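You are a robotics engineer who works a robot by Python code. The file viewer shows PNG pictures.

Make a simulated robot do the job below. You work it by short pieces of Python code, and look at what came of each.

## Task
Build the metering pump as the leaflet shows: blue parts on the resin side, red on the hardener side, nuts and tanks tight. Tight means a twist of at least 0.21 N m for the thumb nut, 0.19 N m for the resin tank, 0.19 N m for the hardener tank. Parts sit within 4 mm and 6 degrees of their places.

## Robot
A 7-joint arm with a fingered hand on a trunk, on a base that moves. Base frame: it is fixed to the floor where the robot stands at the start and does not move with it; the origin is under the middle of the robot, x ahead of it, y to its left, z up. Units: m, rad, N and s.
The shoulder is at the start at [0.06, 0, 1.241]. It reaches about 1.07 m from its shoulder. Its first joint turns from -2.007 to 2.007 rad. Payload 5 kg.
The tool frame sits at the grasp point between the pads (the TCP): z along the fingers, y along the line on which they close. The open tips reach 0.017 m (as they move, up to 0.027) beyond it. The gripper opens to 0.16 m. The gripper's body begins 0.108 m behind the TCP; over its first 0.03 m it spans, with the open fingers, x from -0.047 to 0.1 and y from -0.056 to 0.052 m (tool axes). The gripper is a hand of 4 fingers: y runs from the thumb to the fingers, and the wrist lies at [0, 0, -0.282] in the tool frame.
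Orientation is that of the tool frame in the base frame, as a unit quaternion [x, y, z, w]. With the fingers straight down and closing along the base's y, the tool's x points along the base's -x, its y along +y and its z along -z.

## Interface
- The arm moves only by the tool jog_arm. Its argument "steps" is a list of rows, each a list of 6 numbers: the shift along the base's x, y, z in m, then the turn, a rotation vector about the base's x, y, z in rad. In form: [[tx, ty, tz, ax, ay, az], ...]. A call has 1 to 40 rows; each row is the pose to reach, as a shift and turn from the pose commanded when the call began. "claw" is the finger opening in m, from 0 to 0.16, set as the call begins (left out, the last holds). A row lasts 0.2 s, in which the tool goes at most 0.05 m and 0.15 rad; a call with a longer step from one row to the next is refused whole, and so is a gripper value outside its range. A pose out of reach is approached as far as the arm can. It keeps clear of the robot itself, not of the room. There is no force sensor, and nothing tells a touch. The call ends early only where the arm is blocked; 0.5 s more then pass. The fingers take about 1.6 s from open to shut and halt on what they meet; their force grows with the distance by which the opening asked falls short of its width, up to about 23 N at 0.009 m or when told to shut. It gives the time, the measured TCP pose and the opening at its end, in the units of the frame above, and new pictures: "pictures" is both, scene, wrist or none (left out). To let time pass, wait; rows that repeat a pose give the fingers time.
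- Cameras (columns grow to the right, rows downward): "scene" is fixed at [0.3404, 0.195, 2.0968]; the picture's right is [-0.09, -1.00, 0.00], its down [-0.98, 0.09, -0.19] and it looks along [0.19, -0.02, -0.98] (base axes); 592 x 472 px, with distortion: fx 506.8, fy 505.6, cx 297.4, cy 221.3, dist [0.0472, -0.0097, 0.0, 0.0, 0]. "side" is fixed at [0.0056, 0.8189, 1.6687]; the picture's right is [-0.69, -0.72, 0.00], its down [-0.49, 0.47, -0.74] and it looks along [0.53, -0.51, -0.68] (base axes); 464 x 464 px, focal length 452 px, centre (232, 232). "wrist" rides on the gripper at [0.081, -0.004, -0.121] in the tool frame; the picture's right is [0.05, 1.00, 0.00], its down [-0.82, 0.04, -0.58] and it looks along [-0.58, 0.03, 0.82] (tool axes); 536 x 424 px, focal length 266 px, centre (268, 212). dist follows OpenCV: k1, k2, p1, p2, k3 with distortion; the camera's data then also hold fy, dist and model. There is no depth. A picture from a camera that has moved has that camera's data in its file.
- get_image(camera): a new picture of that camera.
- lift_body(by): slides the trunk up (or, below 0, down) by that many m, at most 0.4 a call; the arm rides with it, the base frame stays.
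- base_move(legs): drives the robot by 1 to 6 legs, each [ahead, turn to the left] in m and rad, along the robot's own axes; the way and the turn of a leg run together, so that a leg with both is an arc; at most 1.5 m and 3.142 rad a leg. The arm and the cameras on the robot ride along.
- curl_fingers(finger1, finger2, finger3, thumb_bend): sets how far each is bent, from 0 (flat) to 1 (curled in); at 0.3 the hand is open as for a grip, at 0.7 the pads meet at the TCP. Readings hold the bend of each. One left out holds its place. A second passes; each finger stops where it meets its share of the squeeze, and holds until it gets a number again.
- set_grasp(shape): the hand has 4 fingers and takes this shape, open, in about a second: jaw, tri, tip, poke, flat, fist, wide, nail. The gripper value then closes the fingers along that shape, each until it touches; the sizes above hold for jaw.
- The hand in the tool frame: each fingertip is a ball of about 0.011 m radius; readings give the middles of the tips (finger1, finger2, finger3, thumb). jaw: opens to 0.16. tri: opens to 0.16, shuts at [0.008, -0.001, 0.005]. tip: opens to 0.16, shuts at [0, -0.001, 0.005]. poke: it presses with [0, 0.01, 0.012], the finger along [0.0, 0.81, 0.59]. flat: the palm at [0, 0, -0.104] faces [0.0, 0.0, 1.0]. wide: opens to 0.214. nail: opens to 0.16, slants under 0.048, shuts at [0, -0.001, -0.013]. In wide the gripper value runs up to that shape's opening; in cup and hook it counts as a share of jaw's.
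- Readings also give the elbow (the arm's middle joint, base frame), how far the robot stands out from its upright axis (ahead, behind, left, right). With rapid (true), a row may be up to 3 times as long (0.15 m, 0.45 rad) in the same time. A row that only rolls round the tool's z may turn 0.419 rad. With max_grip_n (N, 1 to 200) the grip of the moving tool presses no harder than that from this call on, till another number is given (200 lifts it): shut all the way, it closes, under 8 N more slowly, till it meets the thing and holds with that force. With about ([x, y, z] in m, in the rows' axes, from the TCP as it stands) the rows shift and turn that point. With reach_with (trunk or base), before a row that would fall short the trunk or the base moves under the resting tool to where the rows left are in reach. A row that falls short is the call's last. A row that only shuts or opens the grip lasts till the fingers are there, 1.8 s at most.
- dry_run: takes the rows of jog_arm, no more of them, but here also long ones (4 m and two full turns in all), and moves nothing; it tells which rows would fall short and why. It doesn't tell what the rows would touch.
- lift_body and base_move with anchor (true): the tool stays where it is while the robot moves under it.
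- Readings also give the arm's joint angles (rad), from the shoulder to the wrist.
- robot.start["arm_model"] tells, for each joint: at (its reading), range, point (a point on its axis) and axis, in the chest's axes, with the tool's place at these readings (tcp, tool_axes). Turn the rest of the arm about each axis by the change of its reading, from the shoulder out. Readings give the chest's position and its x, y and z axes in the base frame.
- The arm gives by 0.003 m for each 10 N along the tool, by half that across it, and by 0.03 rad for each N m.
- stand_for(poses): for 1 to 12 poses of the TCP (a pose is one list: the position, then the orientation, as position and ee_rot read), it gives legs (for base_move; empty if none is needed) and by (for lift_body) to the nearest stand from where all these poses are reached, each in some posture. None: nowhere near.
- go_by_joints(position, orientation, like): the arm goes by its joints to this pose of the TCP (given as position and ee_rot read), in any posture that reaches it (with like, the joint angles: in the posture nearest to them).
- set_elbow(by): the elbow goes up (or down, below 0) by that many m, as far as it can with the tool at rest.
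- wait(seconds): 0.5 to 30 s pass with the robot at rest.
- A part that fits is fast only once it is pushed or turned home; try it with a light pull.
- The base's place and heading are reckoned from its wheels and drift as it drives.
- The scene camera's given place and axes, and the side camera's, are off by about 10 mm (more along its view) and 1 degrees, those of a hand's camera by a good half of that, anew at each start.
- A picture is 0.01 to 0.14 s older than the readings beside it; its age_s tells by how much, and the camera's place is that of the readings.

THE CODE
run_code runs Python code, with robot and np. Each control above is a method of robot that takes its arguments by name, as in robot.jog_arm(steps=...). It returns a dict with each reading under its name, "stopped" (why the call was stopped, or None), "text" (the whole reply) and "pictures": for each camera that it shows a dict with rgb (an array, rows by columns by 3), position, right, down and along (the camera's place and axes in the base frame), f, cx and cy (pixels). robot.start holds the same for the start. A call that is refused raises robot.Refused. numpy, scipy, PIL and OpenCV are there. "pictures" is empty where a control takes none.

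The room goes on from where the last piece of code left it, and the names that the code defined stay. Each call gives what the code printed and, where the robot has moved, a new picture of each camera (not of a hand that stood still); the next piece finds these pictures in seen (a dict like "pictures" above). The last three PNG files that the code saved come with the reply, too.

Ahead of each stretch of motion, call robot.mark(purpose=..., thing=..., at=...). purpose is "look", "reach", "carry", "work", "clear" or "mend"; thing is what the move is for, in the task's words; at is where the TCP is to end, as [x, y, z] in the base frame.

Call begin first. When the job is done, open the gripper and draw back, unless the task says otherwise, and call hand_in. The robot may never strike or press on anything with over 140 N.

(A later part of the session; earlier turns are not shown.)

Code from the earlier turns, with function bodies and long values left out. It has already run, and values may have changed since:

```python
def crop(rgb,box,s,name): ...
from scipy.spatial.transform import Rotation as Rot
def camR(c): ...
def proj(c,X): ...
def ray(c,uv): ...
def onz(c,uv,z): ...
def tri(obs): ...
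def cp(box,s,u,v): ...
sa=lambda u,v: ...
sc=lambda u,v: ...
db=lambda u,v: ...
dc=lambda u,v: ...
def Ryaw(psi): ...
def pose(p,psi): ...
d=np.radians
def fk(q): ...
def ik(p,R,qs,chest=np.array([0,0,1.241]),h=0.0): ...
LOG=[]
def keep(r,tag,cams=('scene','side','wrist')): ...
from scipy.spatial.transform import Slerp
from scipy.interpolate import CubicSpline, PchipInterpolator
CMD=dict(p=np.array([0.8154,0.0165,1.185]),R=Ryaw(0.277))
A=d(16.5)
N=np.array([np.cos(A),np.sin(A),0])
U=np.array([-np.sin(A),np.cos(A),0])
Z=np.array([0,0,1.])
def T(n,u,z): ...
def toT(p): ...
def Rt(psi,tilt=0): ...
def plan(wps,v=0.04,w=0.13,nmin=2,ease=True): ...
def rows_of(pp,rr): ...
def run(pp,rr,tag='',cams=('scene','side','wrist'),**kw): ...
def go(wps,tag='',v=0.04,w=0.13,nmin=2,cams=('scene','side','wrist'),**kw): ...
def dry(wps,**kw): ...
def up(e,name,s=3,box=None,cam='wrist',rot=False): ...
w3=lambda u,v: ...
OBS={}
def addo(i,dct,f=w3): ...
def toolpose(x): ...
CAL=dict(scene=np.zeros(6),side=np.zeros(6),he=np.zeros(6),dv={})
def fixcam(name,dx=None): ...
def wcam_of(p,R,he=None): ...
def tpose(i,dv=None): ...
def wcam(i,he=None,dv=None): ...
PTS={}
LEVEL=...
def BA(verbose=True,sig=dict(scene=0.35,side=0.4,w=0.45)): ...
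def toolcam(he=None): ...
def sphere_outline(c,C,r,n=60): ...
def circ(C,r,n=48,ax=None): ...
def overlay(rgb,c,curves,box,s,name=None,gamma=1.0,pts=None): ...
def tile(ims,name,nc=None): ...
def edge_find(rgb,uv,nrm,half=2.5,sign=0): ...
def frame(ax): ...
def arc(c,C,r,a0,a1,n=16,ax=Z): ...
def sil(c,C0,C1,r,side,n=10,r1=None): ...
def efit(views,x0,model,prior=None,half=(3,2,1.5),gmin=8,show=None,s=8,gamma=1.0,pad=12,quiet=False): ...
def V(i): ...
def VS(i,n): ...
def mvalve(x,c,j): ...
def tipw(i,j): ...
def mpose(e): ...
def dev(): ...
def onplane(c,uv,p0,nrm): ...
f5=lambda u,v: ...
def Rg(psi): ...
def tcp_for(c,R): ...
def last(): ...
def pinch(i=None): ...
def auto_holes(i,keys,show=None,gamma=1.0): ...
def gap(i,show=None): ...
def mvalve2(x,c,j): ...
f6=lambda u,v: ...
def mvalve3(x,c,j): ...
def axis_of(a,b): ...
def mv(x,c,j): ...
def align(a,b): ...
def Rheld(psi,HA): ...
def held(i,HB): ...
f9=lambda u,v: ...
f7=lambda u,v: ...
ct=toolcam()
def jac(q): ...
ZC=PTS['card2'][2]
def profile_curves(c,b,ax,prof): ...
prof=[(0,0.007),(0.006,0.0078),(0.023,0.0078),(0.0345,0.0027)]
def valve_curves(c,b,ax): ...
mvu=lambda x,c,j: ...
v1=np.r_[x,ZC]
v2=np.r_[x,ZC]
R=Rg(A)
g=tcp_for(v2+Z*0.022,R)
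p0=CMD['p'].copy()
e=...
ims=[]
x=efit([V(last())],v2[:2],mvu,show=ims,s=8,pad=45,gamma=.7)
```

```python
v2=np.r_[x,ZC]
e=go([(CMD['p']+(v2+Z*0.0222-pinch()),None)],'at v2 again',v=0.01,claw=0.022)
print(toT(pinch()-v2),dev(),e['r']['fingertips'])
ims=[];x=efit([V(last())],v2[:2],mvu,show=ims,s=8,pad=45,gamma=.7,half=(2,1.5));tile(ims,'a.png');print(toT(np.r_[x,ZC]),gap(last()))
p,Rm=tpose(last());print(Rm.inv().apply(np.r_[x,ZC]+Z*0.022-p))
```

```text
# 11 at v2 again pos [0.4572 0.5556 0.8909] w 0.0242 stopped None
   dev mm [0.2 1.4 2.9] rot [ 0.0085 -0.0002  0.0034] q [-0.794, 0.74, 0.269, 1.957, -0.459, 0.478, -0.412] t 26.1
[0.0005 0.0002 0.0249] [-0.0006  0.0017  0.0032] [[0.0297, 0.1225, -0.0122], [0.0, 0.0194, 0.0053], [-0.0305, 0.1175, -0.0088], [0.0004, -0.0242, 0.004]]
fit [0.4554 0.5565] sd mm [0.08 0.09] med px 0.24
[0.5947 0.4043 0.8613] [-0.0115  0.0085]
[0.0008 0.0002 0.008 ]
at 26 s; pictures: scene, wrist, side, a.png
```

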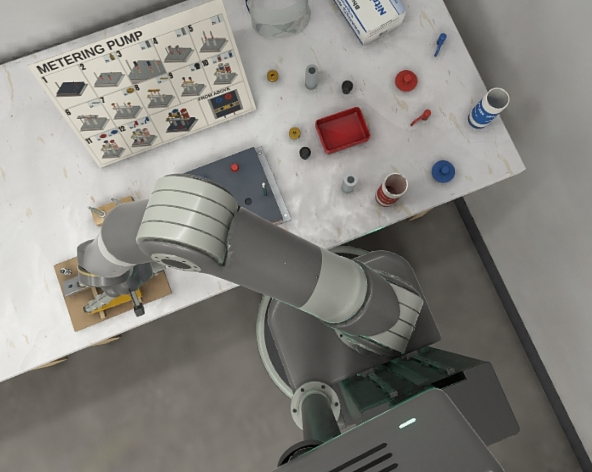

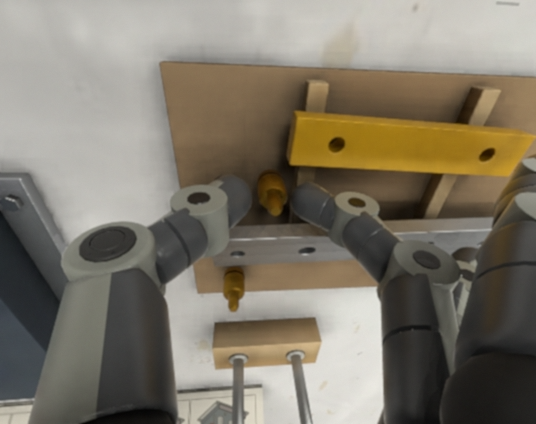

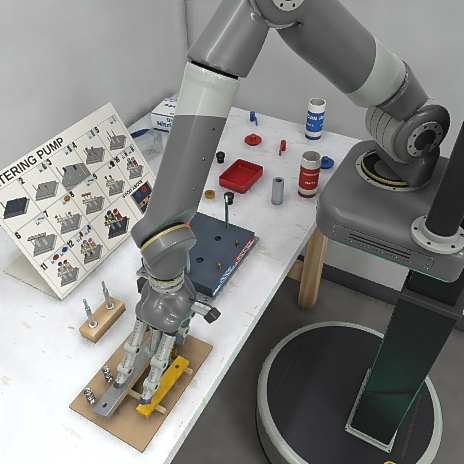

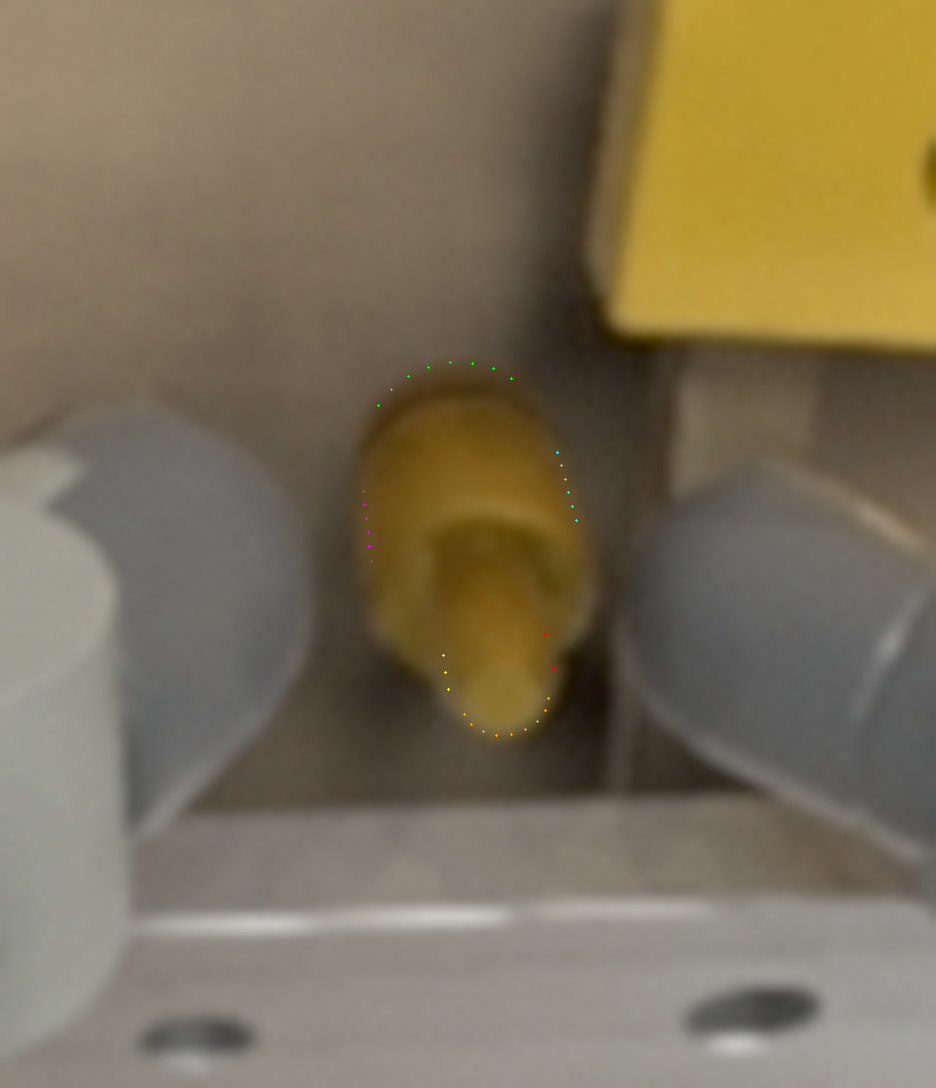

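```python
p,Rm=tpose(last());fc=p+Rm.apply([0,0.0194,0.0053])
TILT=d(-9);R=Rg(A)
pn=fc+Z*0.0002-R.apply([0,0.0194,0.0053])-np.array([-0.0009,0.0012,0.0005])
e=go([(pn,R)],'unload',nmin=2,cams=('wrist',))
print(toT(pinch()-v2),dev(),e['r']['fingertips'],gap(last()))
e=go([(CMD['p'],None)],'grip v2',nmin=1,claw=0.0,max_grip_n=15)
print(toT(pinch()-v2),dev(),e['r']['fingertips'],e['r']['bend'],gap(last()))
tile([overlay(LOG[i]['pics']['wrist']['rgb'],wcam(i),[],(225,150,325,240),9,gamma=.7) for i in(last()-1,last())],'a.png')
```

```text
# 12 unload pos [0.457  0.5545 0.8911] w 0.0214 stopped None
   dev mm [-0.3 -0.   1.5] rot [ 0.0043  0.0023 -0.0021] q [-0.733, 0.726, 0.3, 2.014, -0.428, 0.358, -0.407] t 27.1
[ 0.0012 -0.001   0.0251] [0.0002 0.0001 0.0018] [[0.0297, 0.1225, -0.0122], [-0.0003, 0.0196, 0.0071], [-0.0303, 0.1255, -0.0143], [0.0004, -0.0242, 0.004]] [-0.0115  0.0085]
# 13 grip v2 pos [0.4569 0.5573 0.8911] w 0.0128 stopped None
   dev mm [-0.4  2.8  1.5] rot [ 0.0065  0.0026 -0.0019] q [-0.735, 0.726, 0.3, 2.012, -0.426, 0.356, -0.405] t 28.2
[0.0013 0.0015 0.025 ] [-0.0004  0.0025  0.0017] [[0.0302, 0.1157, -0.0073], [-0.0009, 0.0161, 0.0059], [-0.0301, 0.12, -0.0103], [0.0003, -0.0184, 0.0032]] [0.08, 0.68, 0.06, 0.67] [-0.0052  0.0055]
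at 28 s; pictures: scene, wrist, side, a.png
```

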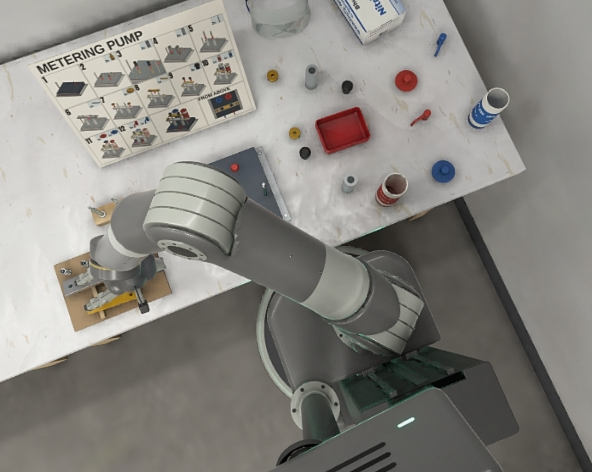

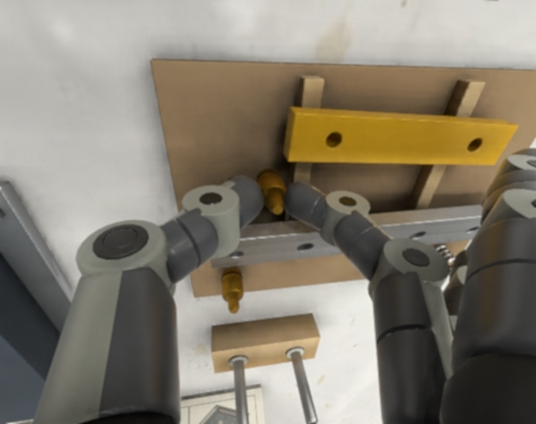

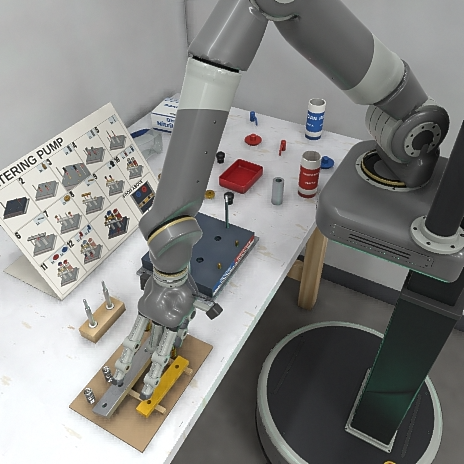

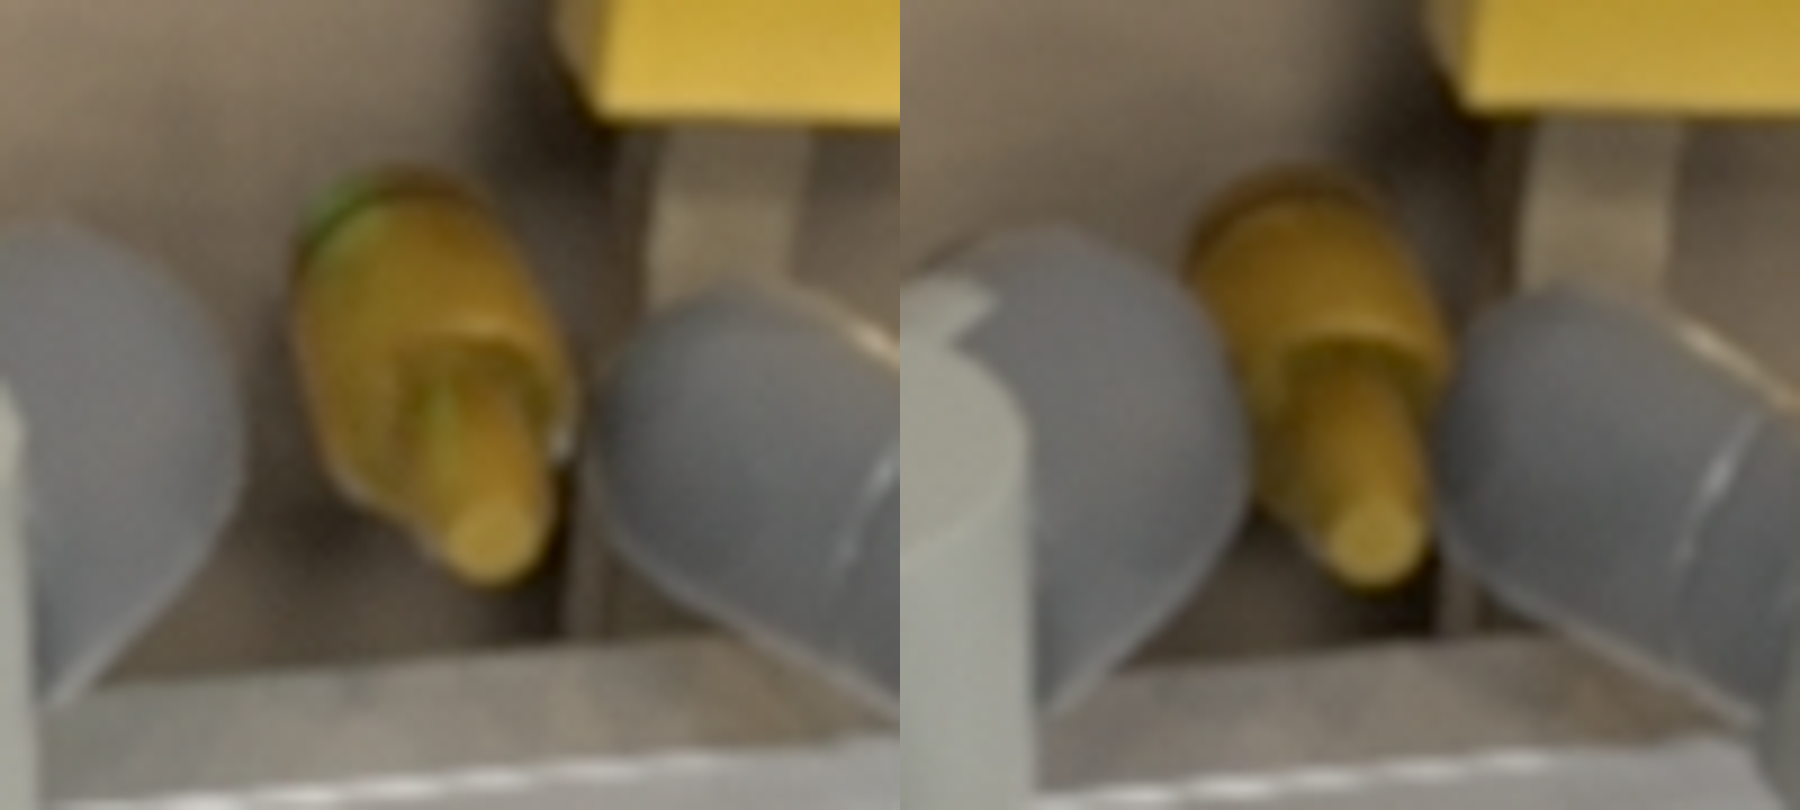

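```python
robot.mark(purpose='carry',thing='brass valve',at=list(PTS['holeB']+Z*0.025))
p0=CMD['p'].copy()
e=run(np.array([p0+Z*h for h in(0.002,0.005,0.009,0.014)]),Rot.concatenate([CMD['R']]*4),'lift v2')
print(toT(pinch()-v2),dev(),e['r']['fingertips'],e['r']['bend'],gap(last()))
tile([overlay(LOG[i]['pics']['wrist']['rgb'],wcam(i),[],(225,150,325,240),9,gamma=.7) for i in(last()-1,last())],'a.png')
```

```text
# 14 lift v2 pos [0.4569 0.5543 0.9033] w 0.0131 stopped None
   dev mm [-0.4 -0.2 -0.3] rot [ 0.0004  0.0017 -0.0021] q [-0.723, 0.698, 0.314, 2.021, -0.426, 0.387, -0.419] t 29.4
[ 0.0011 -0.0017  0.0371] [ 0.0004 -0.0005 -0.0002] [[0.0299, 0.0962, 0.0043], [-0.0009, 0.0161, 0.0059], [-0.0301, 0.0944, 0.0043], [0.0004, -0.0167, 0.0024]] [0.26, 0.68, 0.27, 0.67] [-0.0048  0.0048]
at 29 s; pictures: scene, wrist, side, a.png
```

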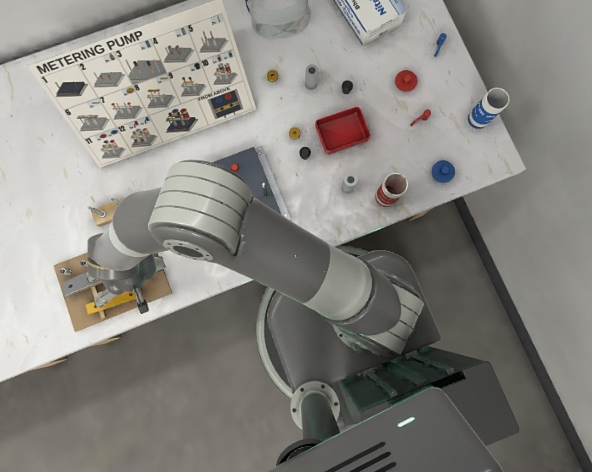

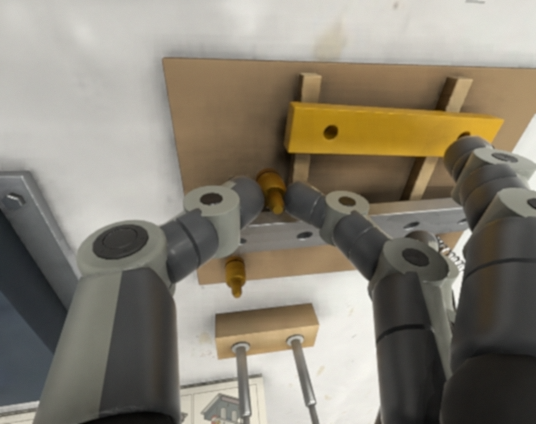

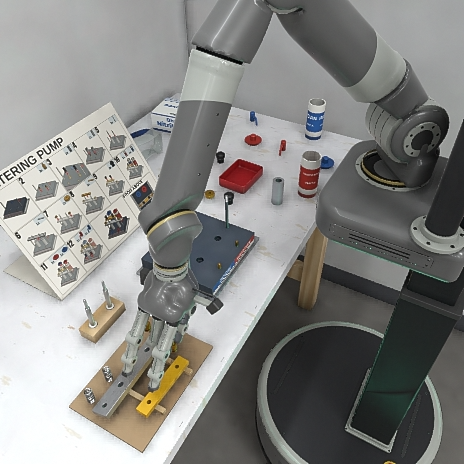

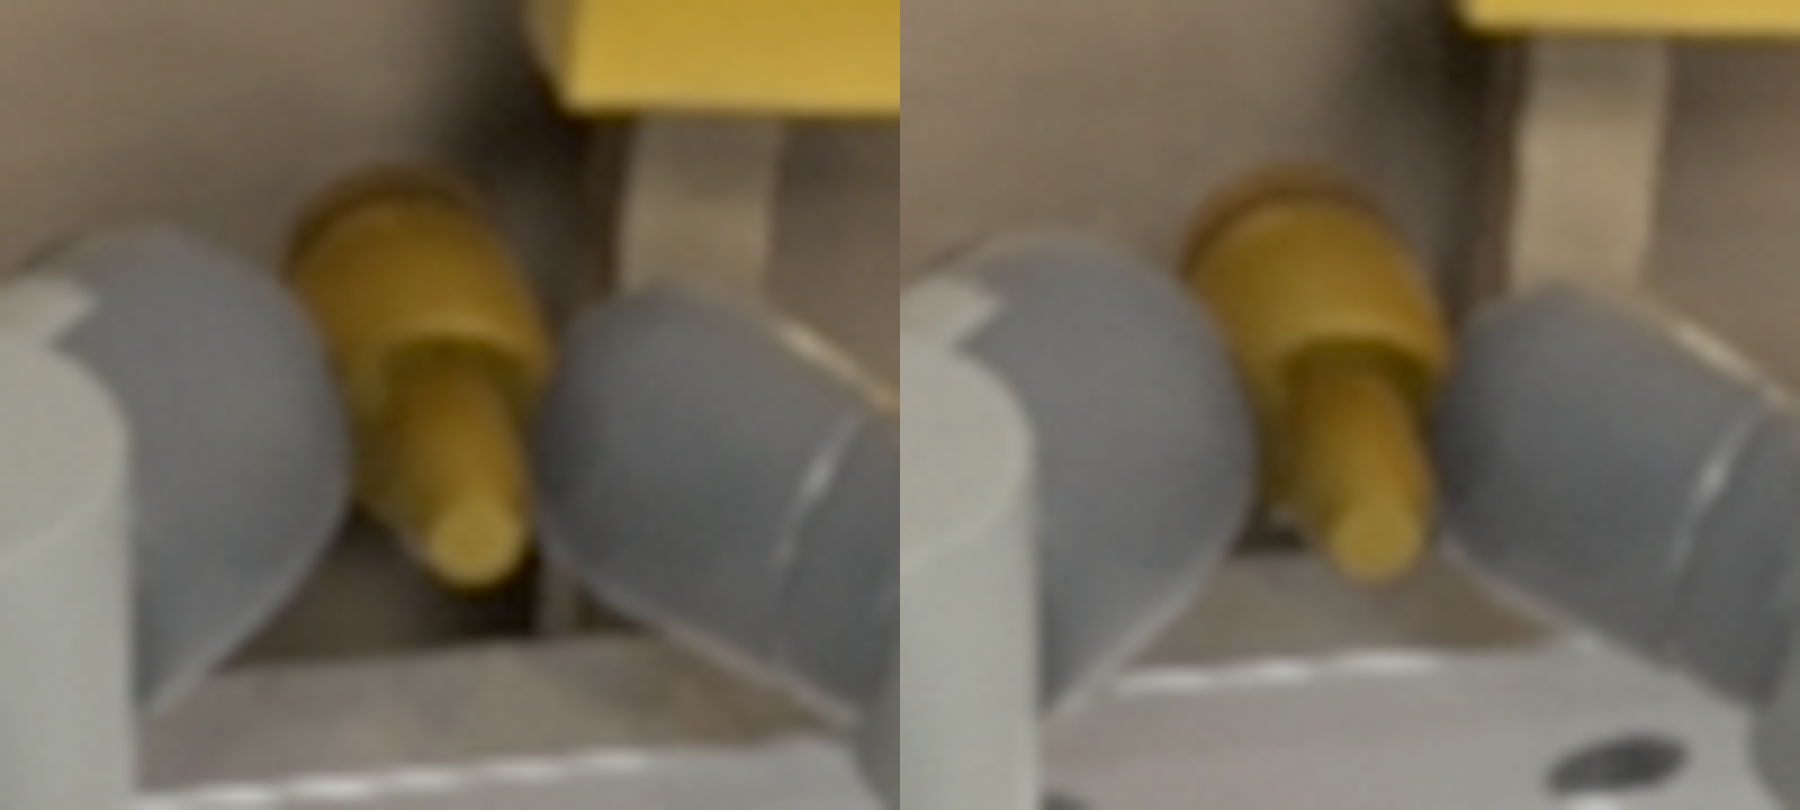

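```python
def vheld_curves(c,b,ax):
    m=b+ax*0.0068
    return [arc(c,b+ax*.0005,0.0068,-60,60,10,ax),arc(c,m,0.0075,-70,70,10,ax),sil(c,m+ax*.002,m+ax*0.012,0.0075,1,6),sil(c,m+ax*.002,m+ax*0.012,0.0075,-1,6),arc(c,b+ax*0.0245,0.0062,-50,50,8,ax),arc(c,b+ax*.0352,0.0028,0,330,14,ax)]
mvh=lambda x,c,j:vheld_curves(c,x[:3],axis_of(x[3],x[4]))
ims=[]
for i in(11,12):
    x=efit([V(i)],[*v2,0,0],mvh,show=ims,s=10,pad=10,prior=[1,1,1e-5,.2,.2],gamma=.7,half=(2,1.5,1.5));print(toT(x[:3]),toT(axis_of(x[3],x[4])))
x=efit([V(13)],[*x[:3],0,0],mvh,show=ims,s=10,pad=10,prior=[1,1,1e-5,.2,.2],gamma=.7,half=(2,1.5,1.5));print(toT(x[:3]),toT(axis_of(x[3],x[4])))
p,Rm=tpose(13);HB=Rm.inv().apply(x[:3]-p);HA=Rm.inv().apply(axis_of(x[3],x[4]));print(HB,HA)
def fit_held(i,curves,HB,HA,ims=None,**kw):
    """pose in the tool frame; the depth is held by the pinch height"""
    rgb=LOG[i]['pics']['wrist']['rgb'];c=toolcam()
    m=lambda x,c,j:curves(c,x[:3],frame([x[3],x[4],-1]))
    x=efit([(rgb,c)],[*HB,HA[0]/-HA[2],HA[1]/-HA[2]],m,show=ims,prior=[1,1,1e-5,.2,.2],**kw)
    return x[:3],frame([x[3],x[4],-1])
HB,HA=fit_held(14,vheld_curves,HB,HA,ims,s=10,pad=10,gamma=.7,half=(2,1.5,1.5));print(HB,HA)
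tile(ims,'a.png',4)
```

```text
fit [ 0.4557  0.5565  0.8613 -0.0101  0.0003] sd mm [0.13 0.13 0.01 5.51 5.1 ] med px 0.25
[0.595  0.4042 0.8613] [-0.0096  0.0031  0.9999]
fit [ 0.4553  0.557   0.8613  0.001  -0.0124] sd mm [0.11 0.15 0.01 4.8  5.14] med px 0.12
[0.5947 0.4047 0.8613] [-0.0026 -0.0122  0.9999]
fit [ 0.455   0.5585  0.8613  0.0048 -0.0177] sd mm [0.14 0.18 0.01 5.44 6.02] med px 0.23
[0.5949 0.4063 0.8613] [-0.0004 -0.0183  0.9998]
[ 0.0014 -0.0029  0.0299] [ 0.001   0.144  -0.9896]
fit [ 0.0017 -0.0024  0.0299  0.0046  0.1373] sd mm [0.16 0.2  0.01 5.99 7.6 ] med px 0.41
[ 0.0017 -0.0024  0.0299] [ 0.0045  0.136  -0.9907]
at 29 s; pictures: a.png
```

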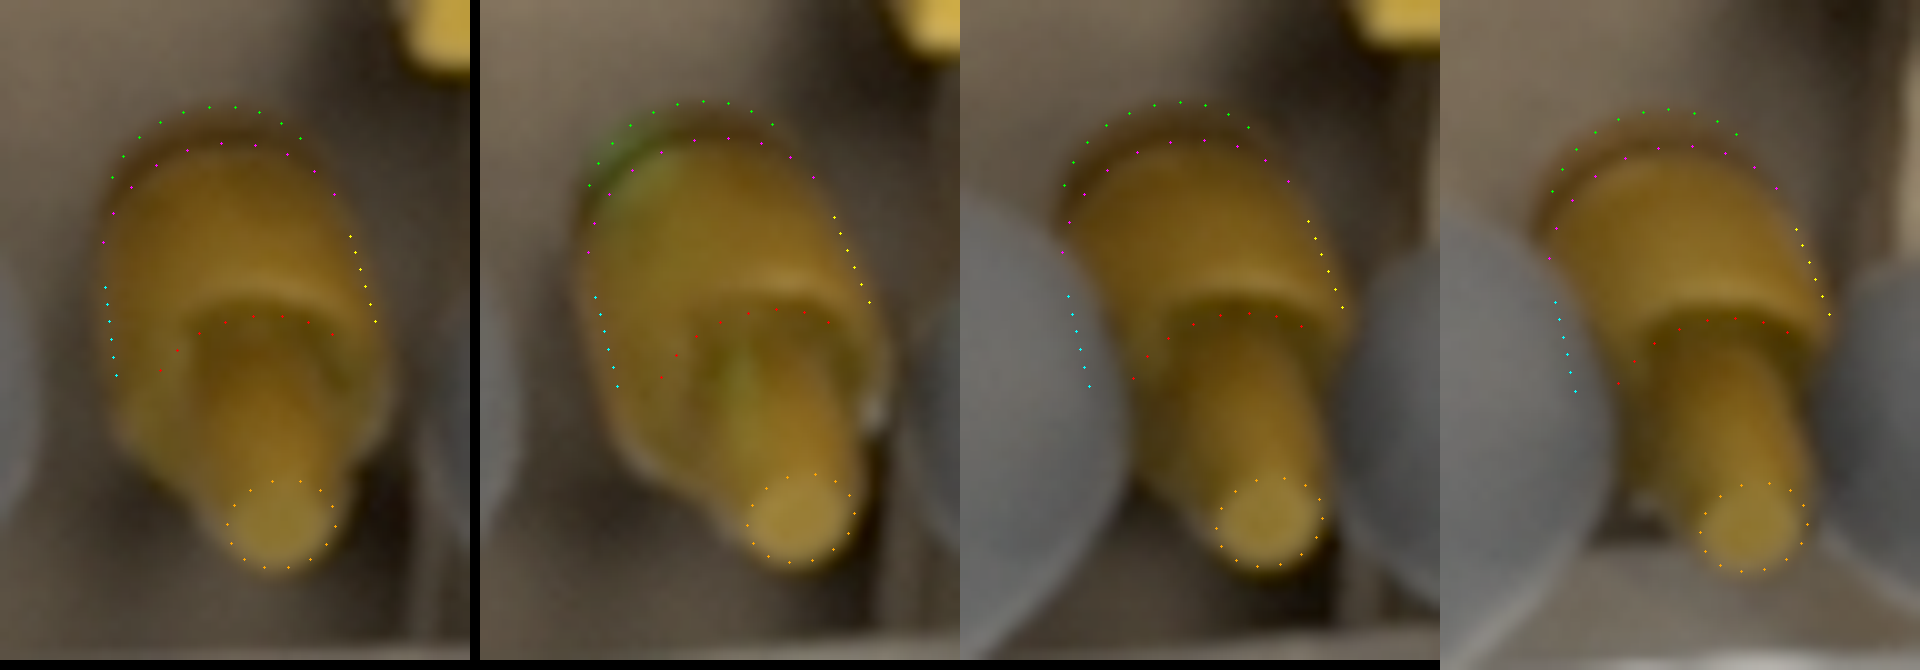

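```python
HB=np.array([0.0014,-0.0031,0.0299]);HA=frame([0.001,0.15,-0.99])
hB=PTS['holeB'].copy();hR=PTS['holeR'].copy()
def plan(wps,v=0.04,w=0.13,nmin=2,ease=True):
    ps=[CMD['p']];Rs=[CMD['R']]
    for p,R in wps:
        ps.append(np.array(p,float));Rs.append(R if R is not None else Rs[-1])
    ps=np.array(ps)
    seg=[max(np.linalg.norm(ps[i+1]-ps[i])/v,(Rs[i+1]*Rs[i].inv()).magnitude()/w,1e-3) for i in range(len(wps))]
    t=np.r_[0,np.cumsum(seg)]
    fp=PchipInterpolator(t,ps) if len(wps)>1 else (lambda s:ps[0]+np.outer(s/t[-1],ps[1]-ps[0]))
    fr=Slerp(t,Rot.concatenate(Rs))
    n=max(nmin,int(np.ceil(t[-1]))+(2 if ease and t[-1]>2.5 else 0))
    while True:
        s=np.linspace(0,1,n+1)
        if ease and n>4:
            vel=np.ones(n);vel[0]=0.55;vel[-1]=0.2;vel[-2]=0.5;vel[-3]=0.85;s=np.r_[0,np.cumsum(vel)]/vel.sum()
        s=np.clip(s*t[-1],0,t[-1]);pp=fp(s);rr=fr(s)
        if np.linalg.norm(np.diff(pp,axis=0),axis=1).max()<0.049 and (rr[1:]*rr[:-1].inv()).magnitude().max()<0.148: break
        n+=1
    return pp[1:],rr[1:]
R=Rheld(d(-65),HA);g=hB-R.apply(HB)
p0=CMD['p'].copy()
wp=[(p0+Z*0.04,None),(T(0.62,0.34,1.03),Rheld(d(-20),HA)),(g+Z*0.125+U*0.03,R),(g+Z*0.09,R),(g+Z*0.007,R)]
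e=go(wp,'valve over holeB')
def pump_pose(i,keys,ims=None):
    """measured offsets of round pump features in picture i"""
    pass
p,Rm=tpose(last());c=wcam(last())
print(toT(held(last(),HB)-hB),e['r']['fingertips'])
overlay(e['pics']['wrist']['rgb'],c,vheld_curves(c,held(last(),HB),Rm.apply(HA))+[circ(hB,0.0085)],(225,135,320,230),12,'a.png',gamma=.6)
```

```text
# 15 valve over holeB pos [0.5891 0.3609 0.9332] w 0.013 stopped None
   dev mm [-0.2 -1.  -0.5] rot [-0.0003 -0.0021 -0.0032] q [-0.717, 0.445, -0.086, 2.379, -0.236, 0.218, 0.607] t 33.4
[-0.001  -0.0004  0.0064] [[0.0301, 0.0955, 0.0046], [-0.0009, 0.0161, 0.0059], [-0.0299, 0.0937, 0.0045], [0.0004, -0.0167, 0.0024]]
at 33 s; pictures: scene, wrist, side, a.png
```

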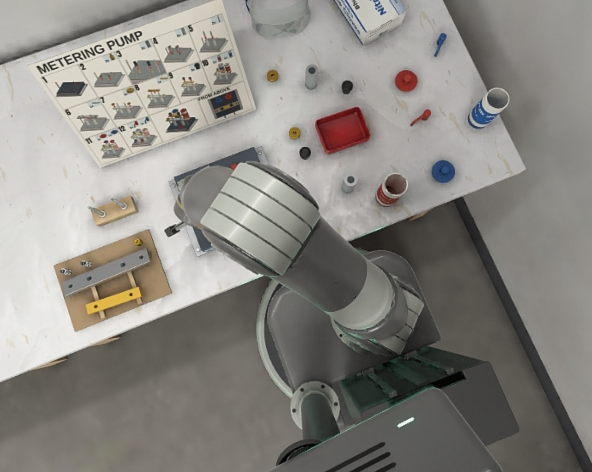

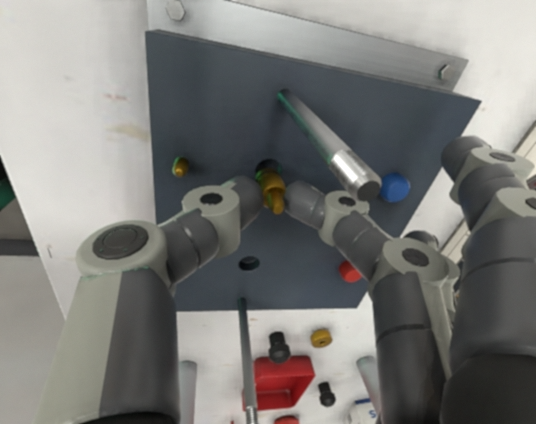

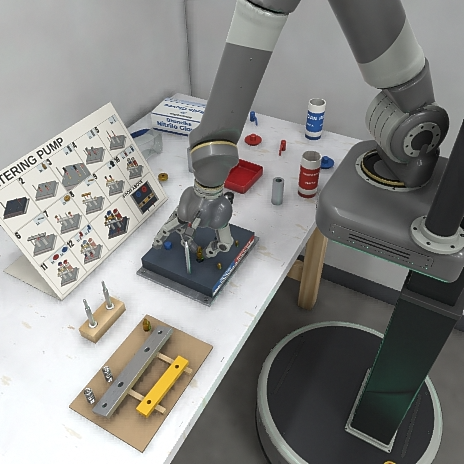

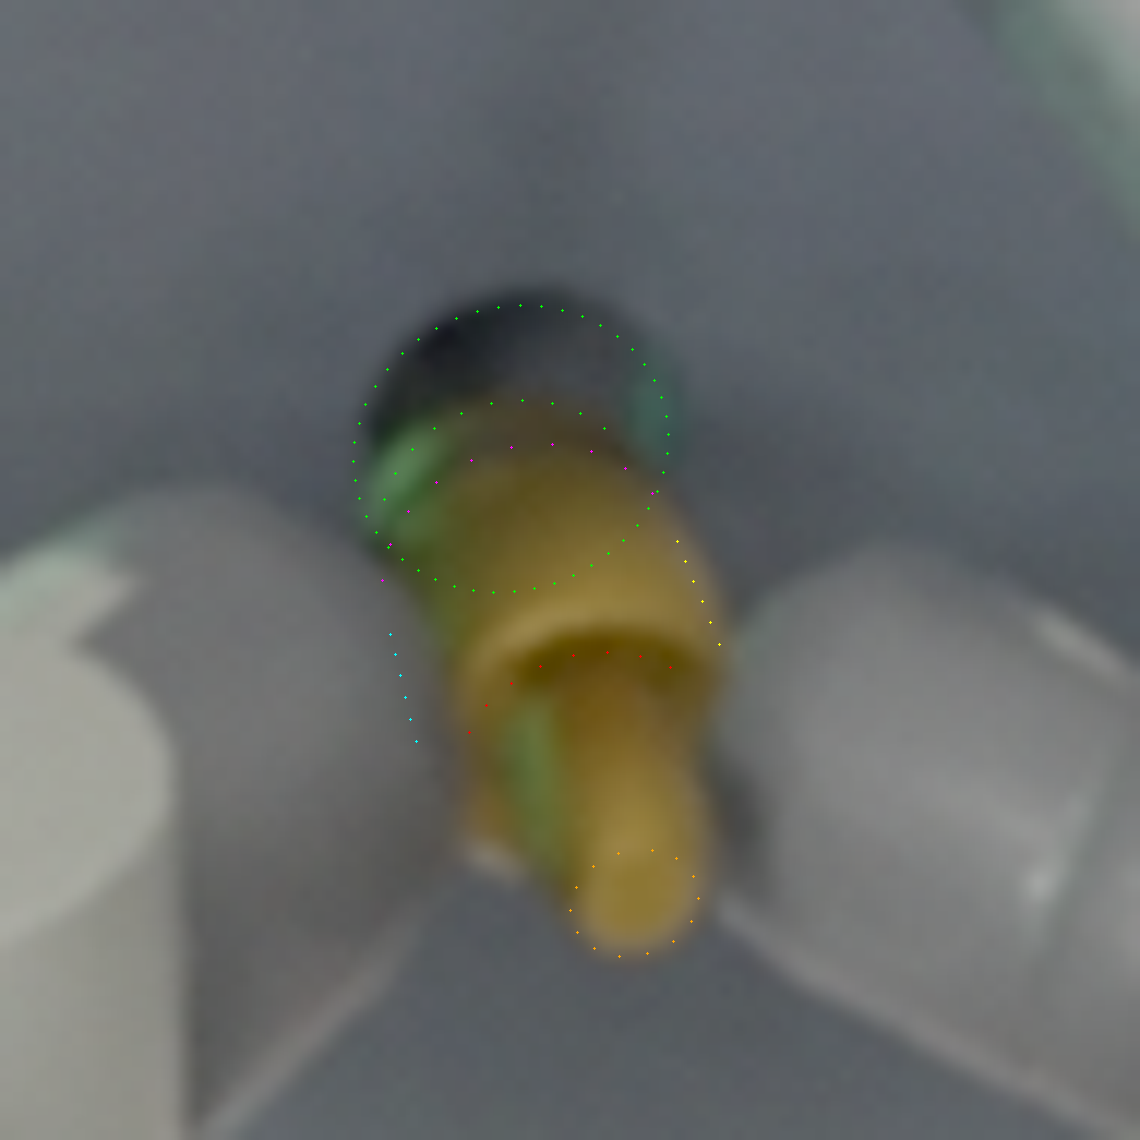

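```python
ims=[]
x=efit([V(15)],hB[:2],lambda x,c,j:[arc(c,np.r_[x,hB[2]],0.0086,-85,85,24)],show=ims,gamma=.5,gmin=3,half=(2.5,1.5))
h=np.r_[x,hB[2]];print(toT(h-hB))
def vh2(c,b,ax):
    m=b+ax*0.0068
    return [arc(c,b+ax*.0005,0.0068,-75,75,14,ax),sil(c,m+ax*.002,m+ax*0.012,0.0075,-1,6),arc(c,b+ax*.0352,0.003,100,260,8,ax),sil(c,b+ax*.030,b+ax*0.034,.0035,1,3)]
HB2,HA2=fit_held(15,vh2,HB,HA,ims,s=10,pad=10,gamma=.7,half=(2,1.5,1.5));print(HB2,HA2)
tile(ims,'a.png')
print(toT(h-held(15,HB2)),toT(h-held(15,HB)))
```

```text
fit [0.5901 0.3648] sd mm [0.1  0.08] med px 0.14
[0.0005 0.001  0.    ]
fit [ 0.0021 -0.0024  0.0299 -0.0017  0.1255] sd mm [0.21 0.21 0.01 7.95 8.6 ] med px 0.16
[ 0.0021 -0.0024  0.0299] [-0.0016  0.1246 -0.9922]
[ 0.0009  0.0006 -0.0065] [ 0.0015  0.0014 -0.0064]
at 33 s; pictures: a.png
```

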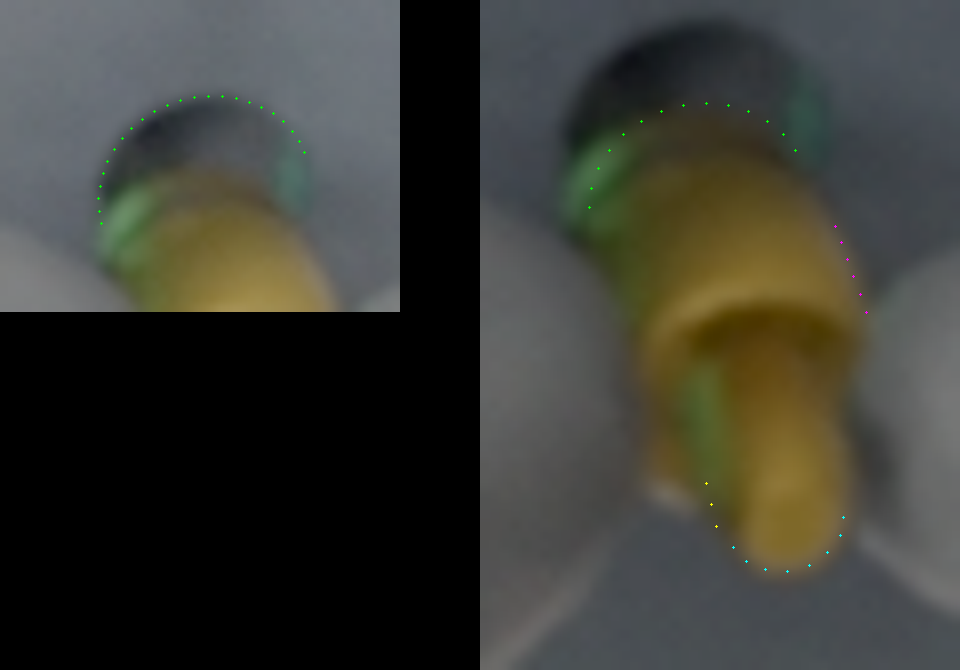

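```python
def seq(offs,tag,R=None,**kw):
    p0=CMD['p'].copy();R=CMD['R'] if R is None else R
    return run(np.array([p0+np.array(o) for o in offs]),Rot.concatenate([R]*len(offs)),tag,**kw)
def zoom(i,name='a.png',curves=[],box=(215,125,335,245),s=9,gamma=.6):
    return overlay(LOG[i]['pics']['wrist']['rgb'],wcam(i),curves,box,s,name,gamma=gamma)
c_=N*0.0018+U*0.0013
e=seq([c_-Z*0.002,c_-Z*0.005,c_-Z*0.009,c_-Z*0.0135],'insert v B')
print(toT(held(last(),HB)-hB),dev(),e['r']['fingertips'])
zoom(last(),curves=[circ(hB,0.0085)])
```

```text
# 16 insert v B pos [0.5894 0.3632 0.9212] w 0.013 stopped None
   dev mm [-1.2 -0.4  1. ] rot [-0.0005 -0.0022 -0.0005] q [-0.726, 0.483, -0.093, 2.367, -0.229, 0.185, 0.621] t 34.6
[ 0.0005  0.0006 -0.006 ] [-0.0011 -0.001   0.0005] [[0.0301, 0.0955, 0.0046], [-0.0009, 0.0161, 0.0059], [-0.0299, 0.0937, 0.0045], [0.0004, -0.0167, 0.0024]]
at 35 s; pictures: scene, wrist, side, a.png
```

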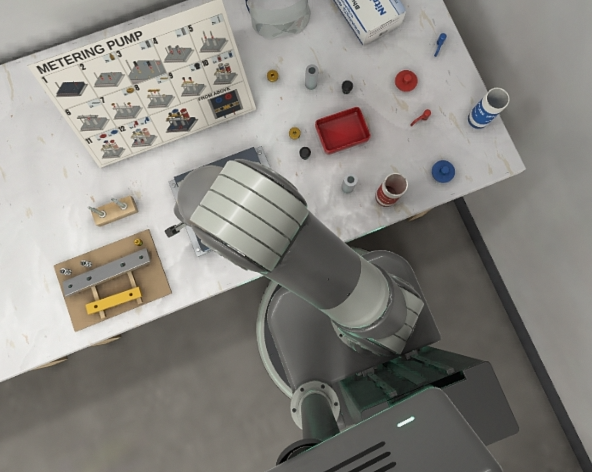

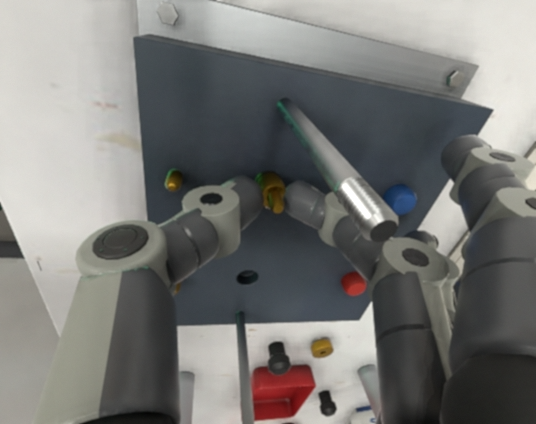

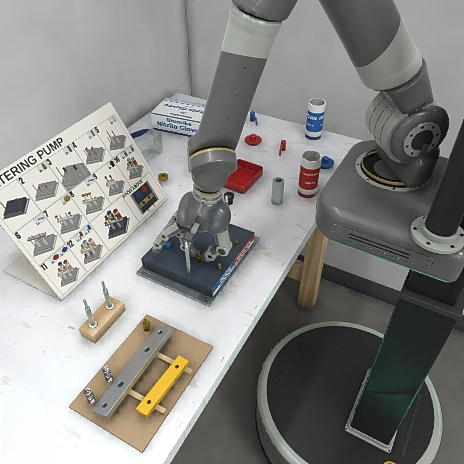

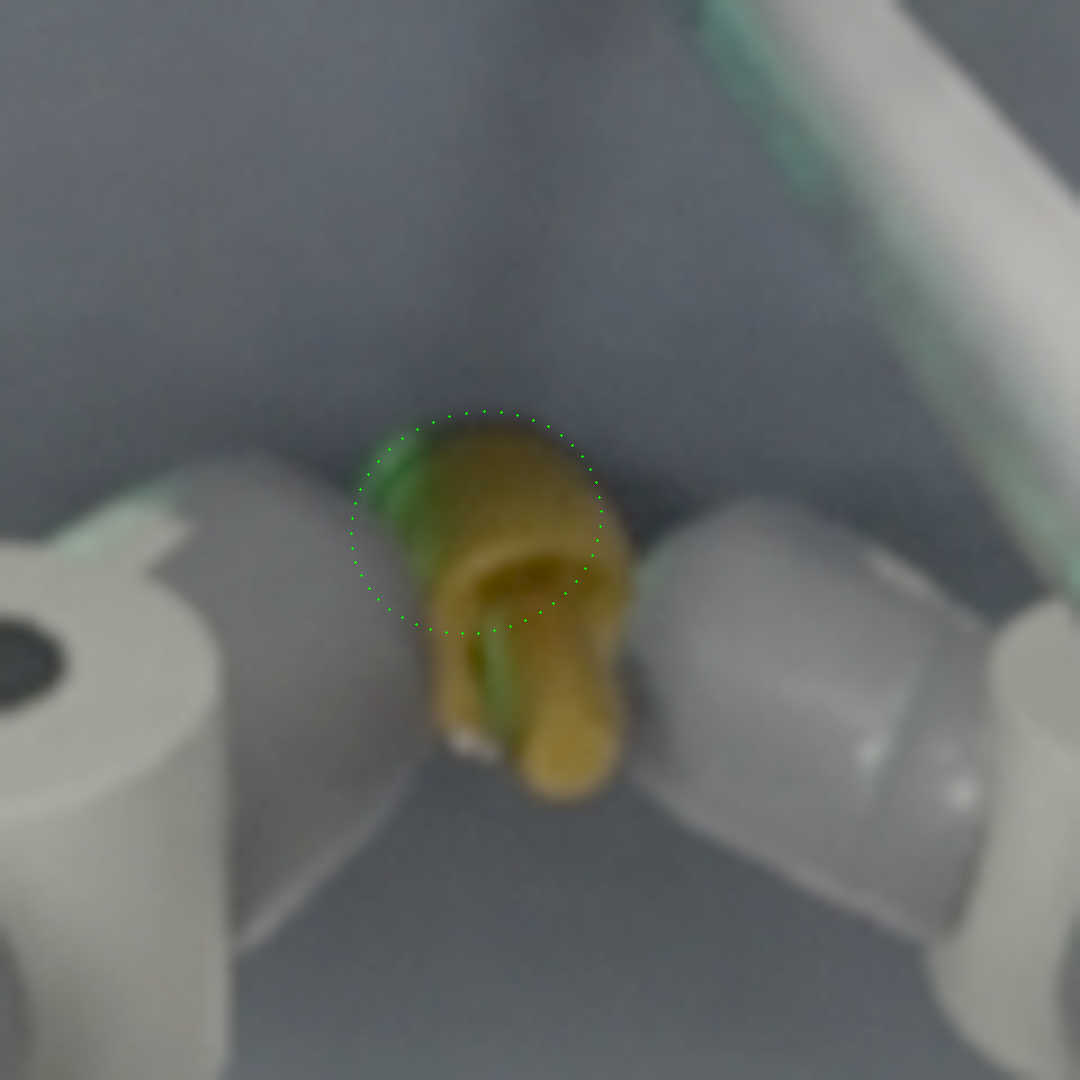

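```python
robot.mark(purpose='work',thing='brass valve',at=list(CMD['p']-Z*0.003))
e=seq([-Z*0.002,-Z*0.004],'press v B')
print(toT(held(last(),HB)-hB),dev(),e['r']['fingertips'])
tile([zoom(i,None,curves=[circ(hB,0.0085)],box=(230,150,320,235)) for i in(16,17)],'a.png')
```

```text
# 17 press v B pos [0.5889 0.3632 0.9197] w 0.0128 stopped None
   dev mm [-1.7 -0.4  3.5] rot [-0.0022 -0.0011 -0.0006] q [-0.723, 0.489, -0.089, 2.363, -0.229, 0.187, 0.62] t 35.2
[ 0.0001  0.0012 -0.006 ] [-0.0016 -0.0005  0.0045] [[0.0301, 0.0955, 0.0046], [-0.0009, 0.0161, 0.0059], [-0.0299, 0.0937, 0.0045], [0.0004, -0.0167, 0.0024]]
at 35 s; pictures: scene, wrist, side, a.png
```

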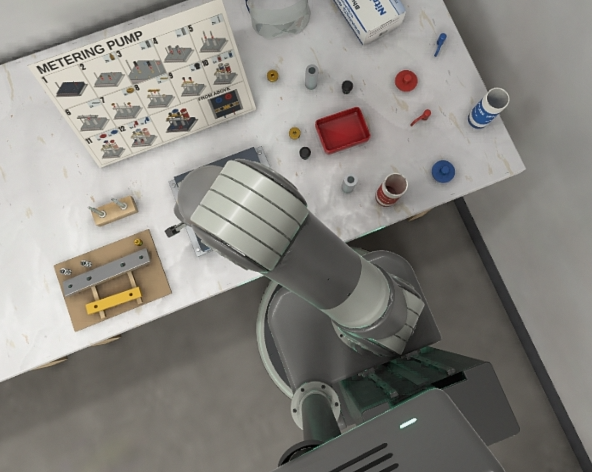

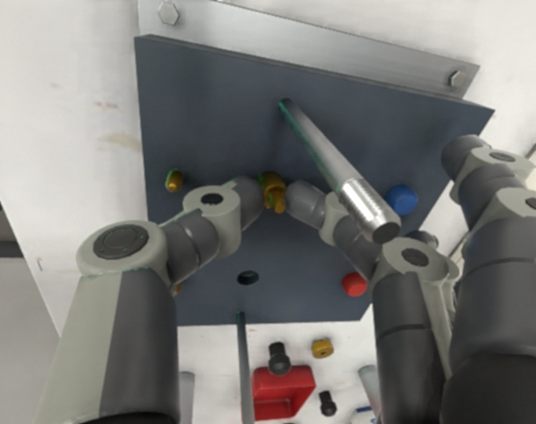

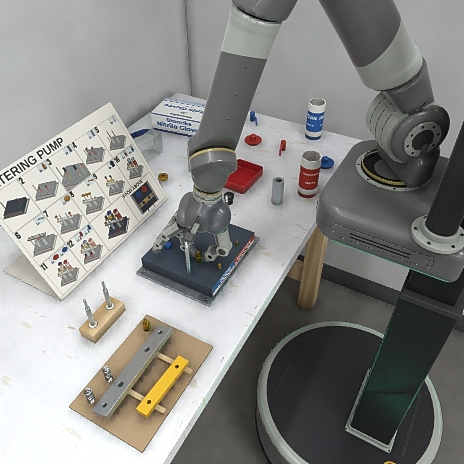

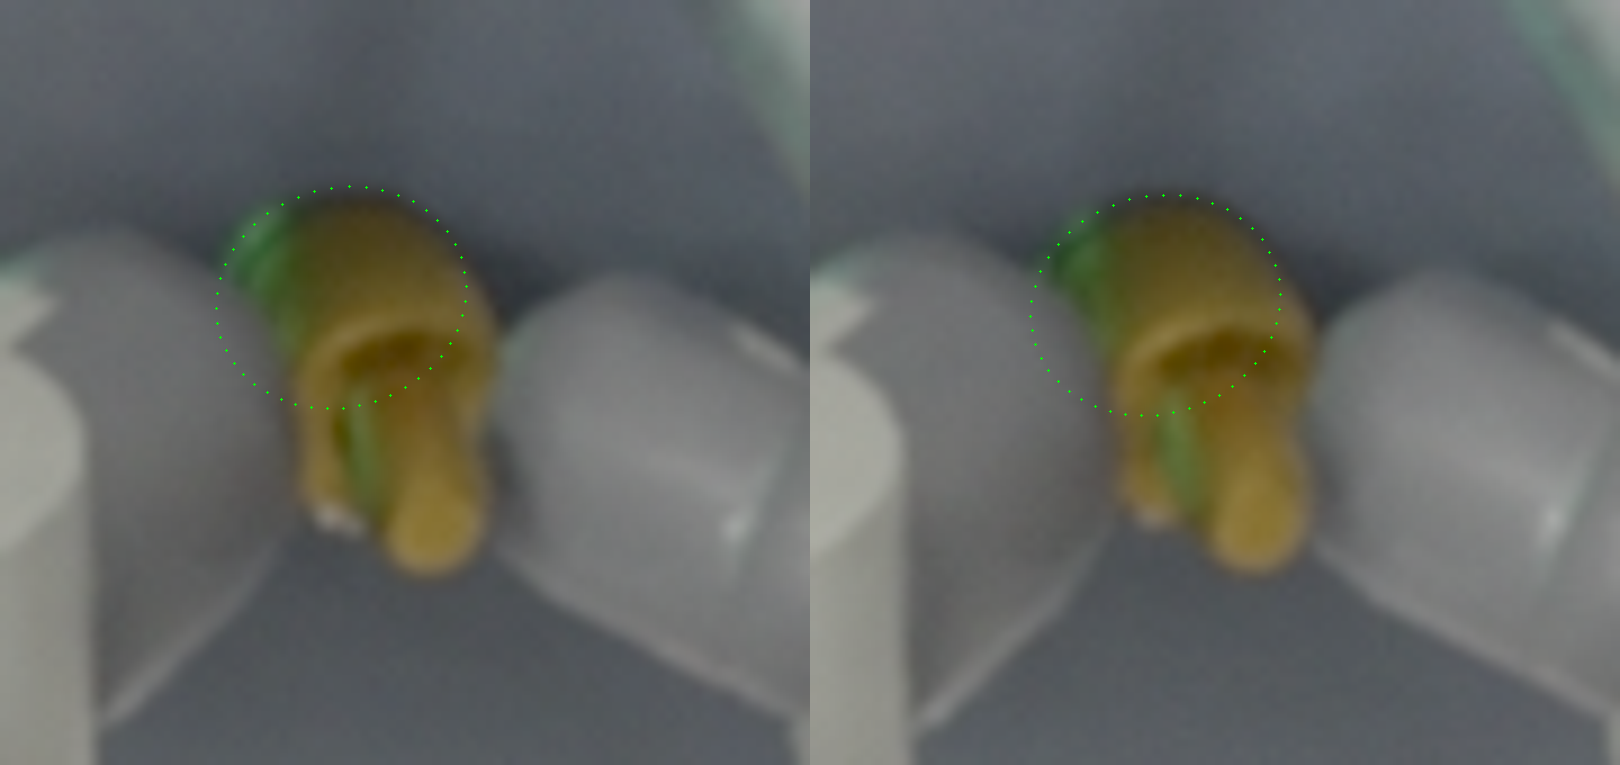

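```python
robot.mark(purpose='clear',thing='brass valve',at=list(CMD['p']+Z*0.035))
e=seq([Z*0.003,Z*0.0045,Z*0.005,Z*0.015,Z*0.035],'release v B',claw=0.026)
ims=[];x=efit([V(last())],[*hB[:2],hB[2]-0.006,0,0],lambda x,c,j:vheld_curves(c,x[:3],axis_of(x[3],x[4]))[1:],show=ims,s=10,pad=25,prior=[1,1,1e-5,.2,.2],gamma=.6,half=(2,1.5,1.5));tile(ims,'a.png')
print(toT(x[:3]-hB),toT(axis_of(x[3],x[4])))
```

```text
# 18 release v B pos [0.5899 0.3657 0.9516] w 0.0255 stopped None
   dev mm [-0.7  2.1  0.4] rot [ 0.0024 -0.0016 -0.0013] q [-0.712, 0.401, -0.077, 2.368, -0.243, 0.276, 0.583] t 36.7
fit [ 0.5898  0.3622  0.8907 -0.0019  0.0871] sd mm [ 0.27  0.54  0.01 12.44 16.22] med px 0.19
[-0.0006 -0.0015 -0.006 ] [0.0229 0.0838 0.9962]
at 37 s; pictures: scene, wrist, side, a.png
```

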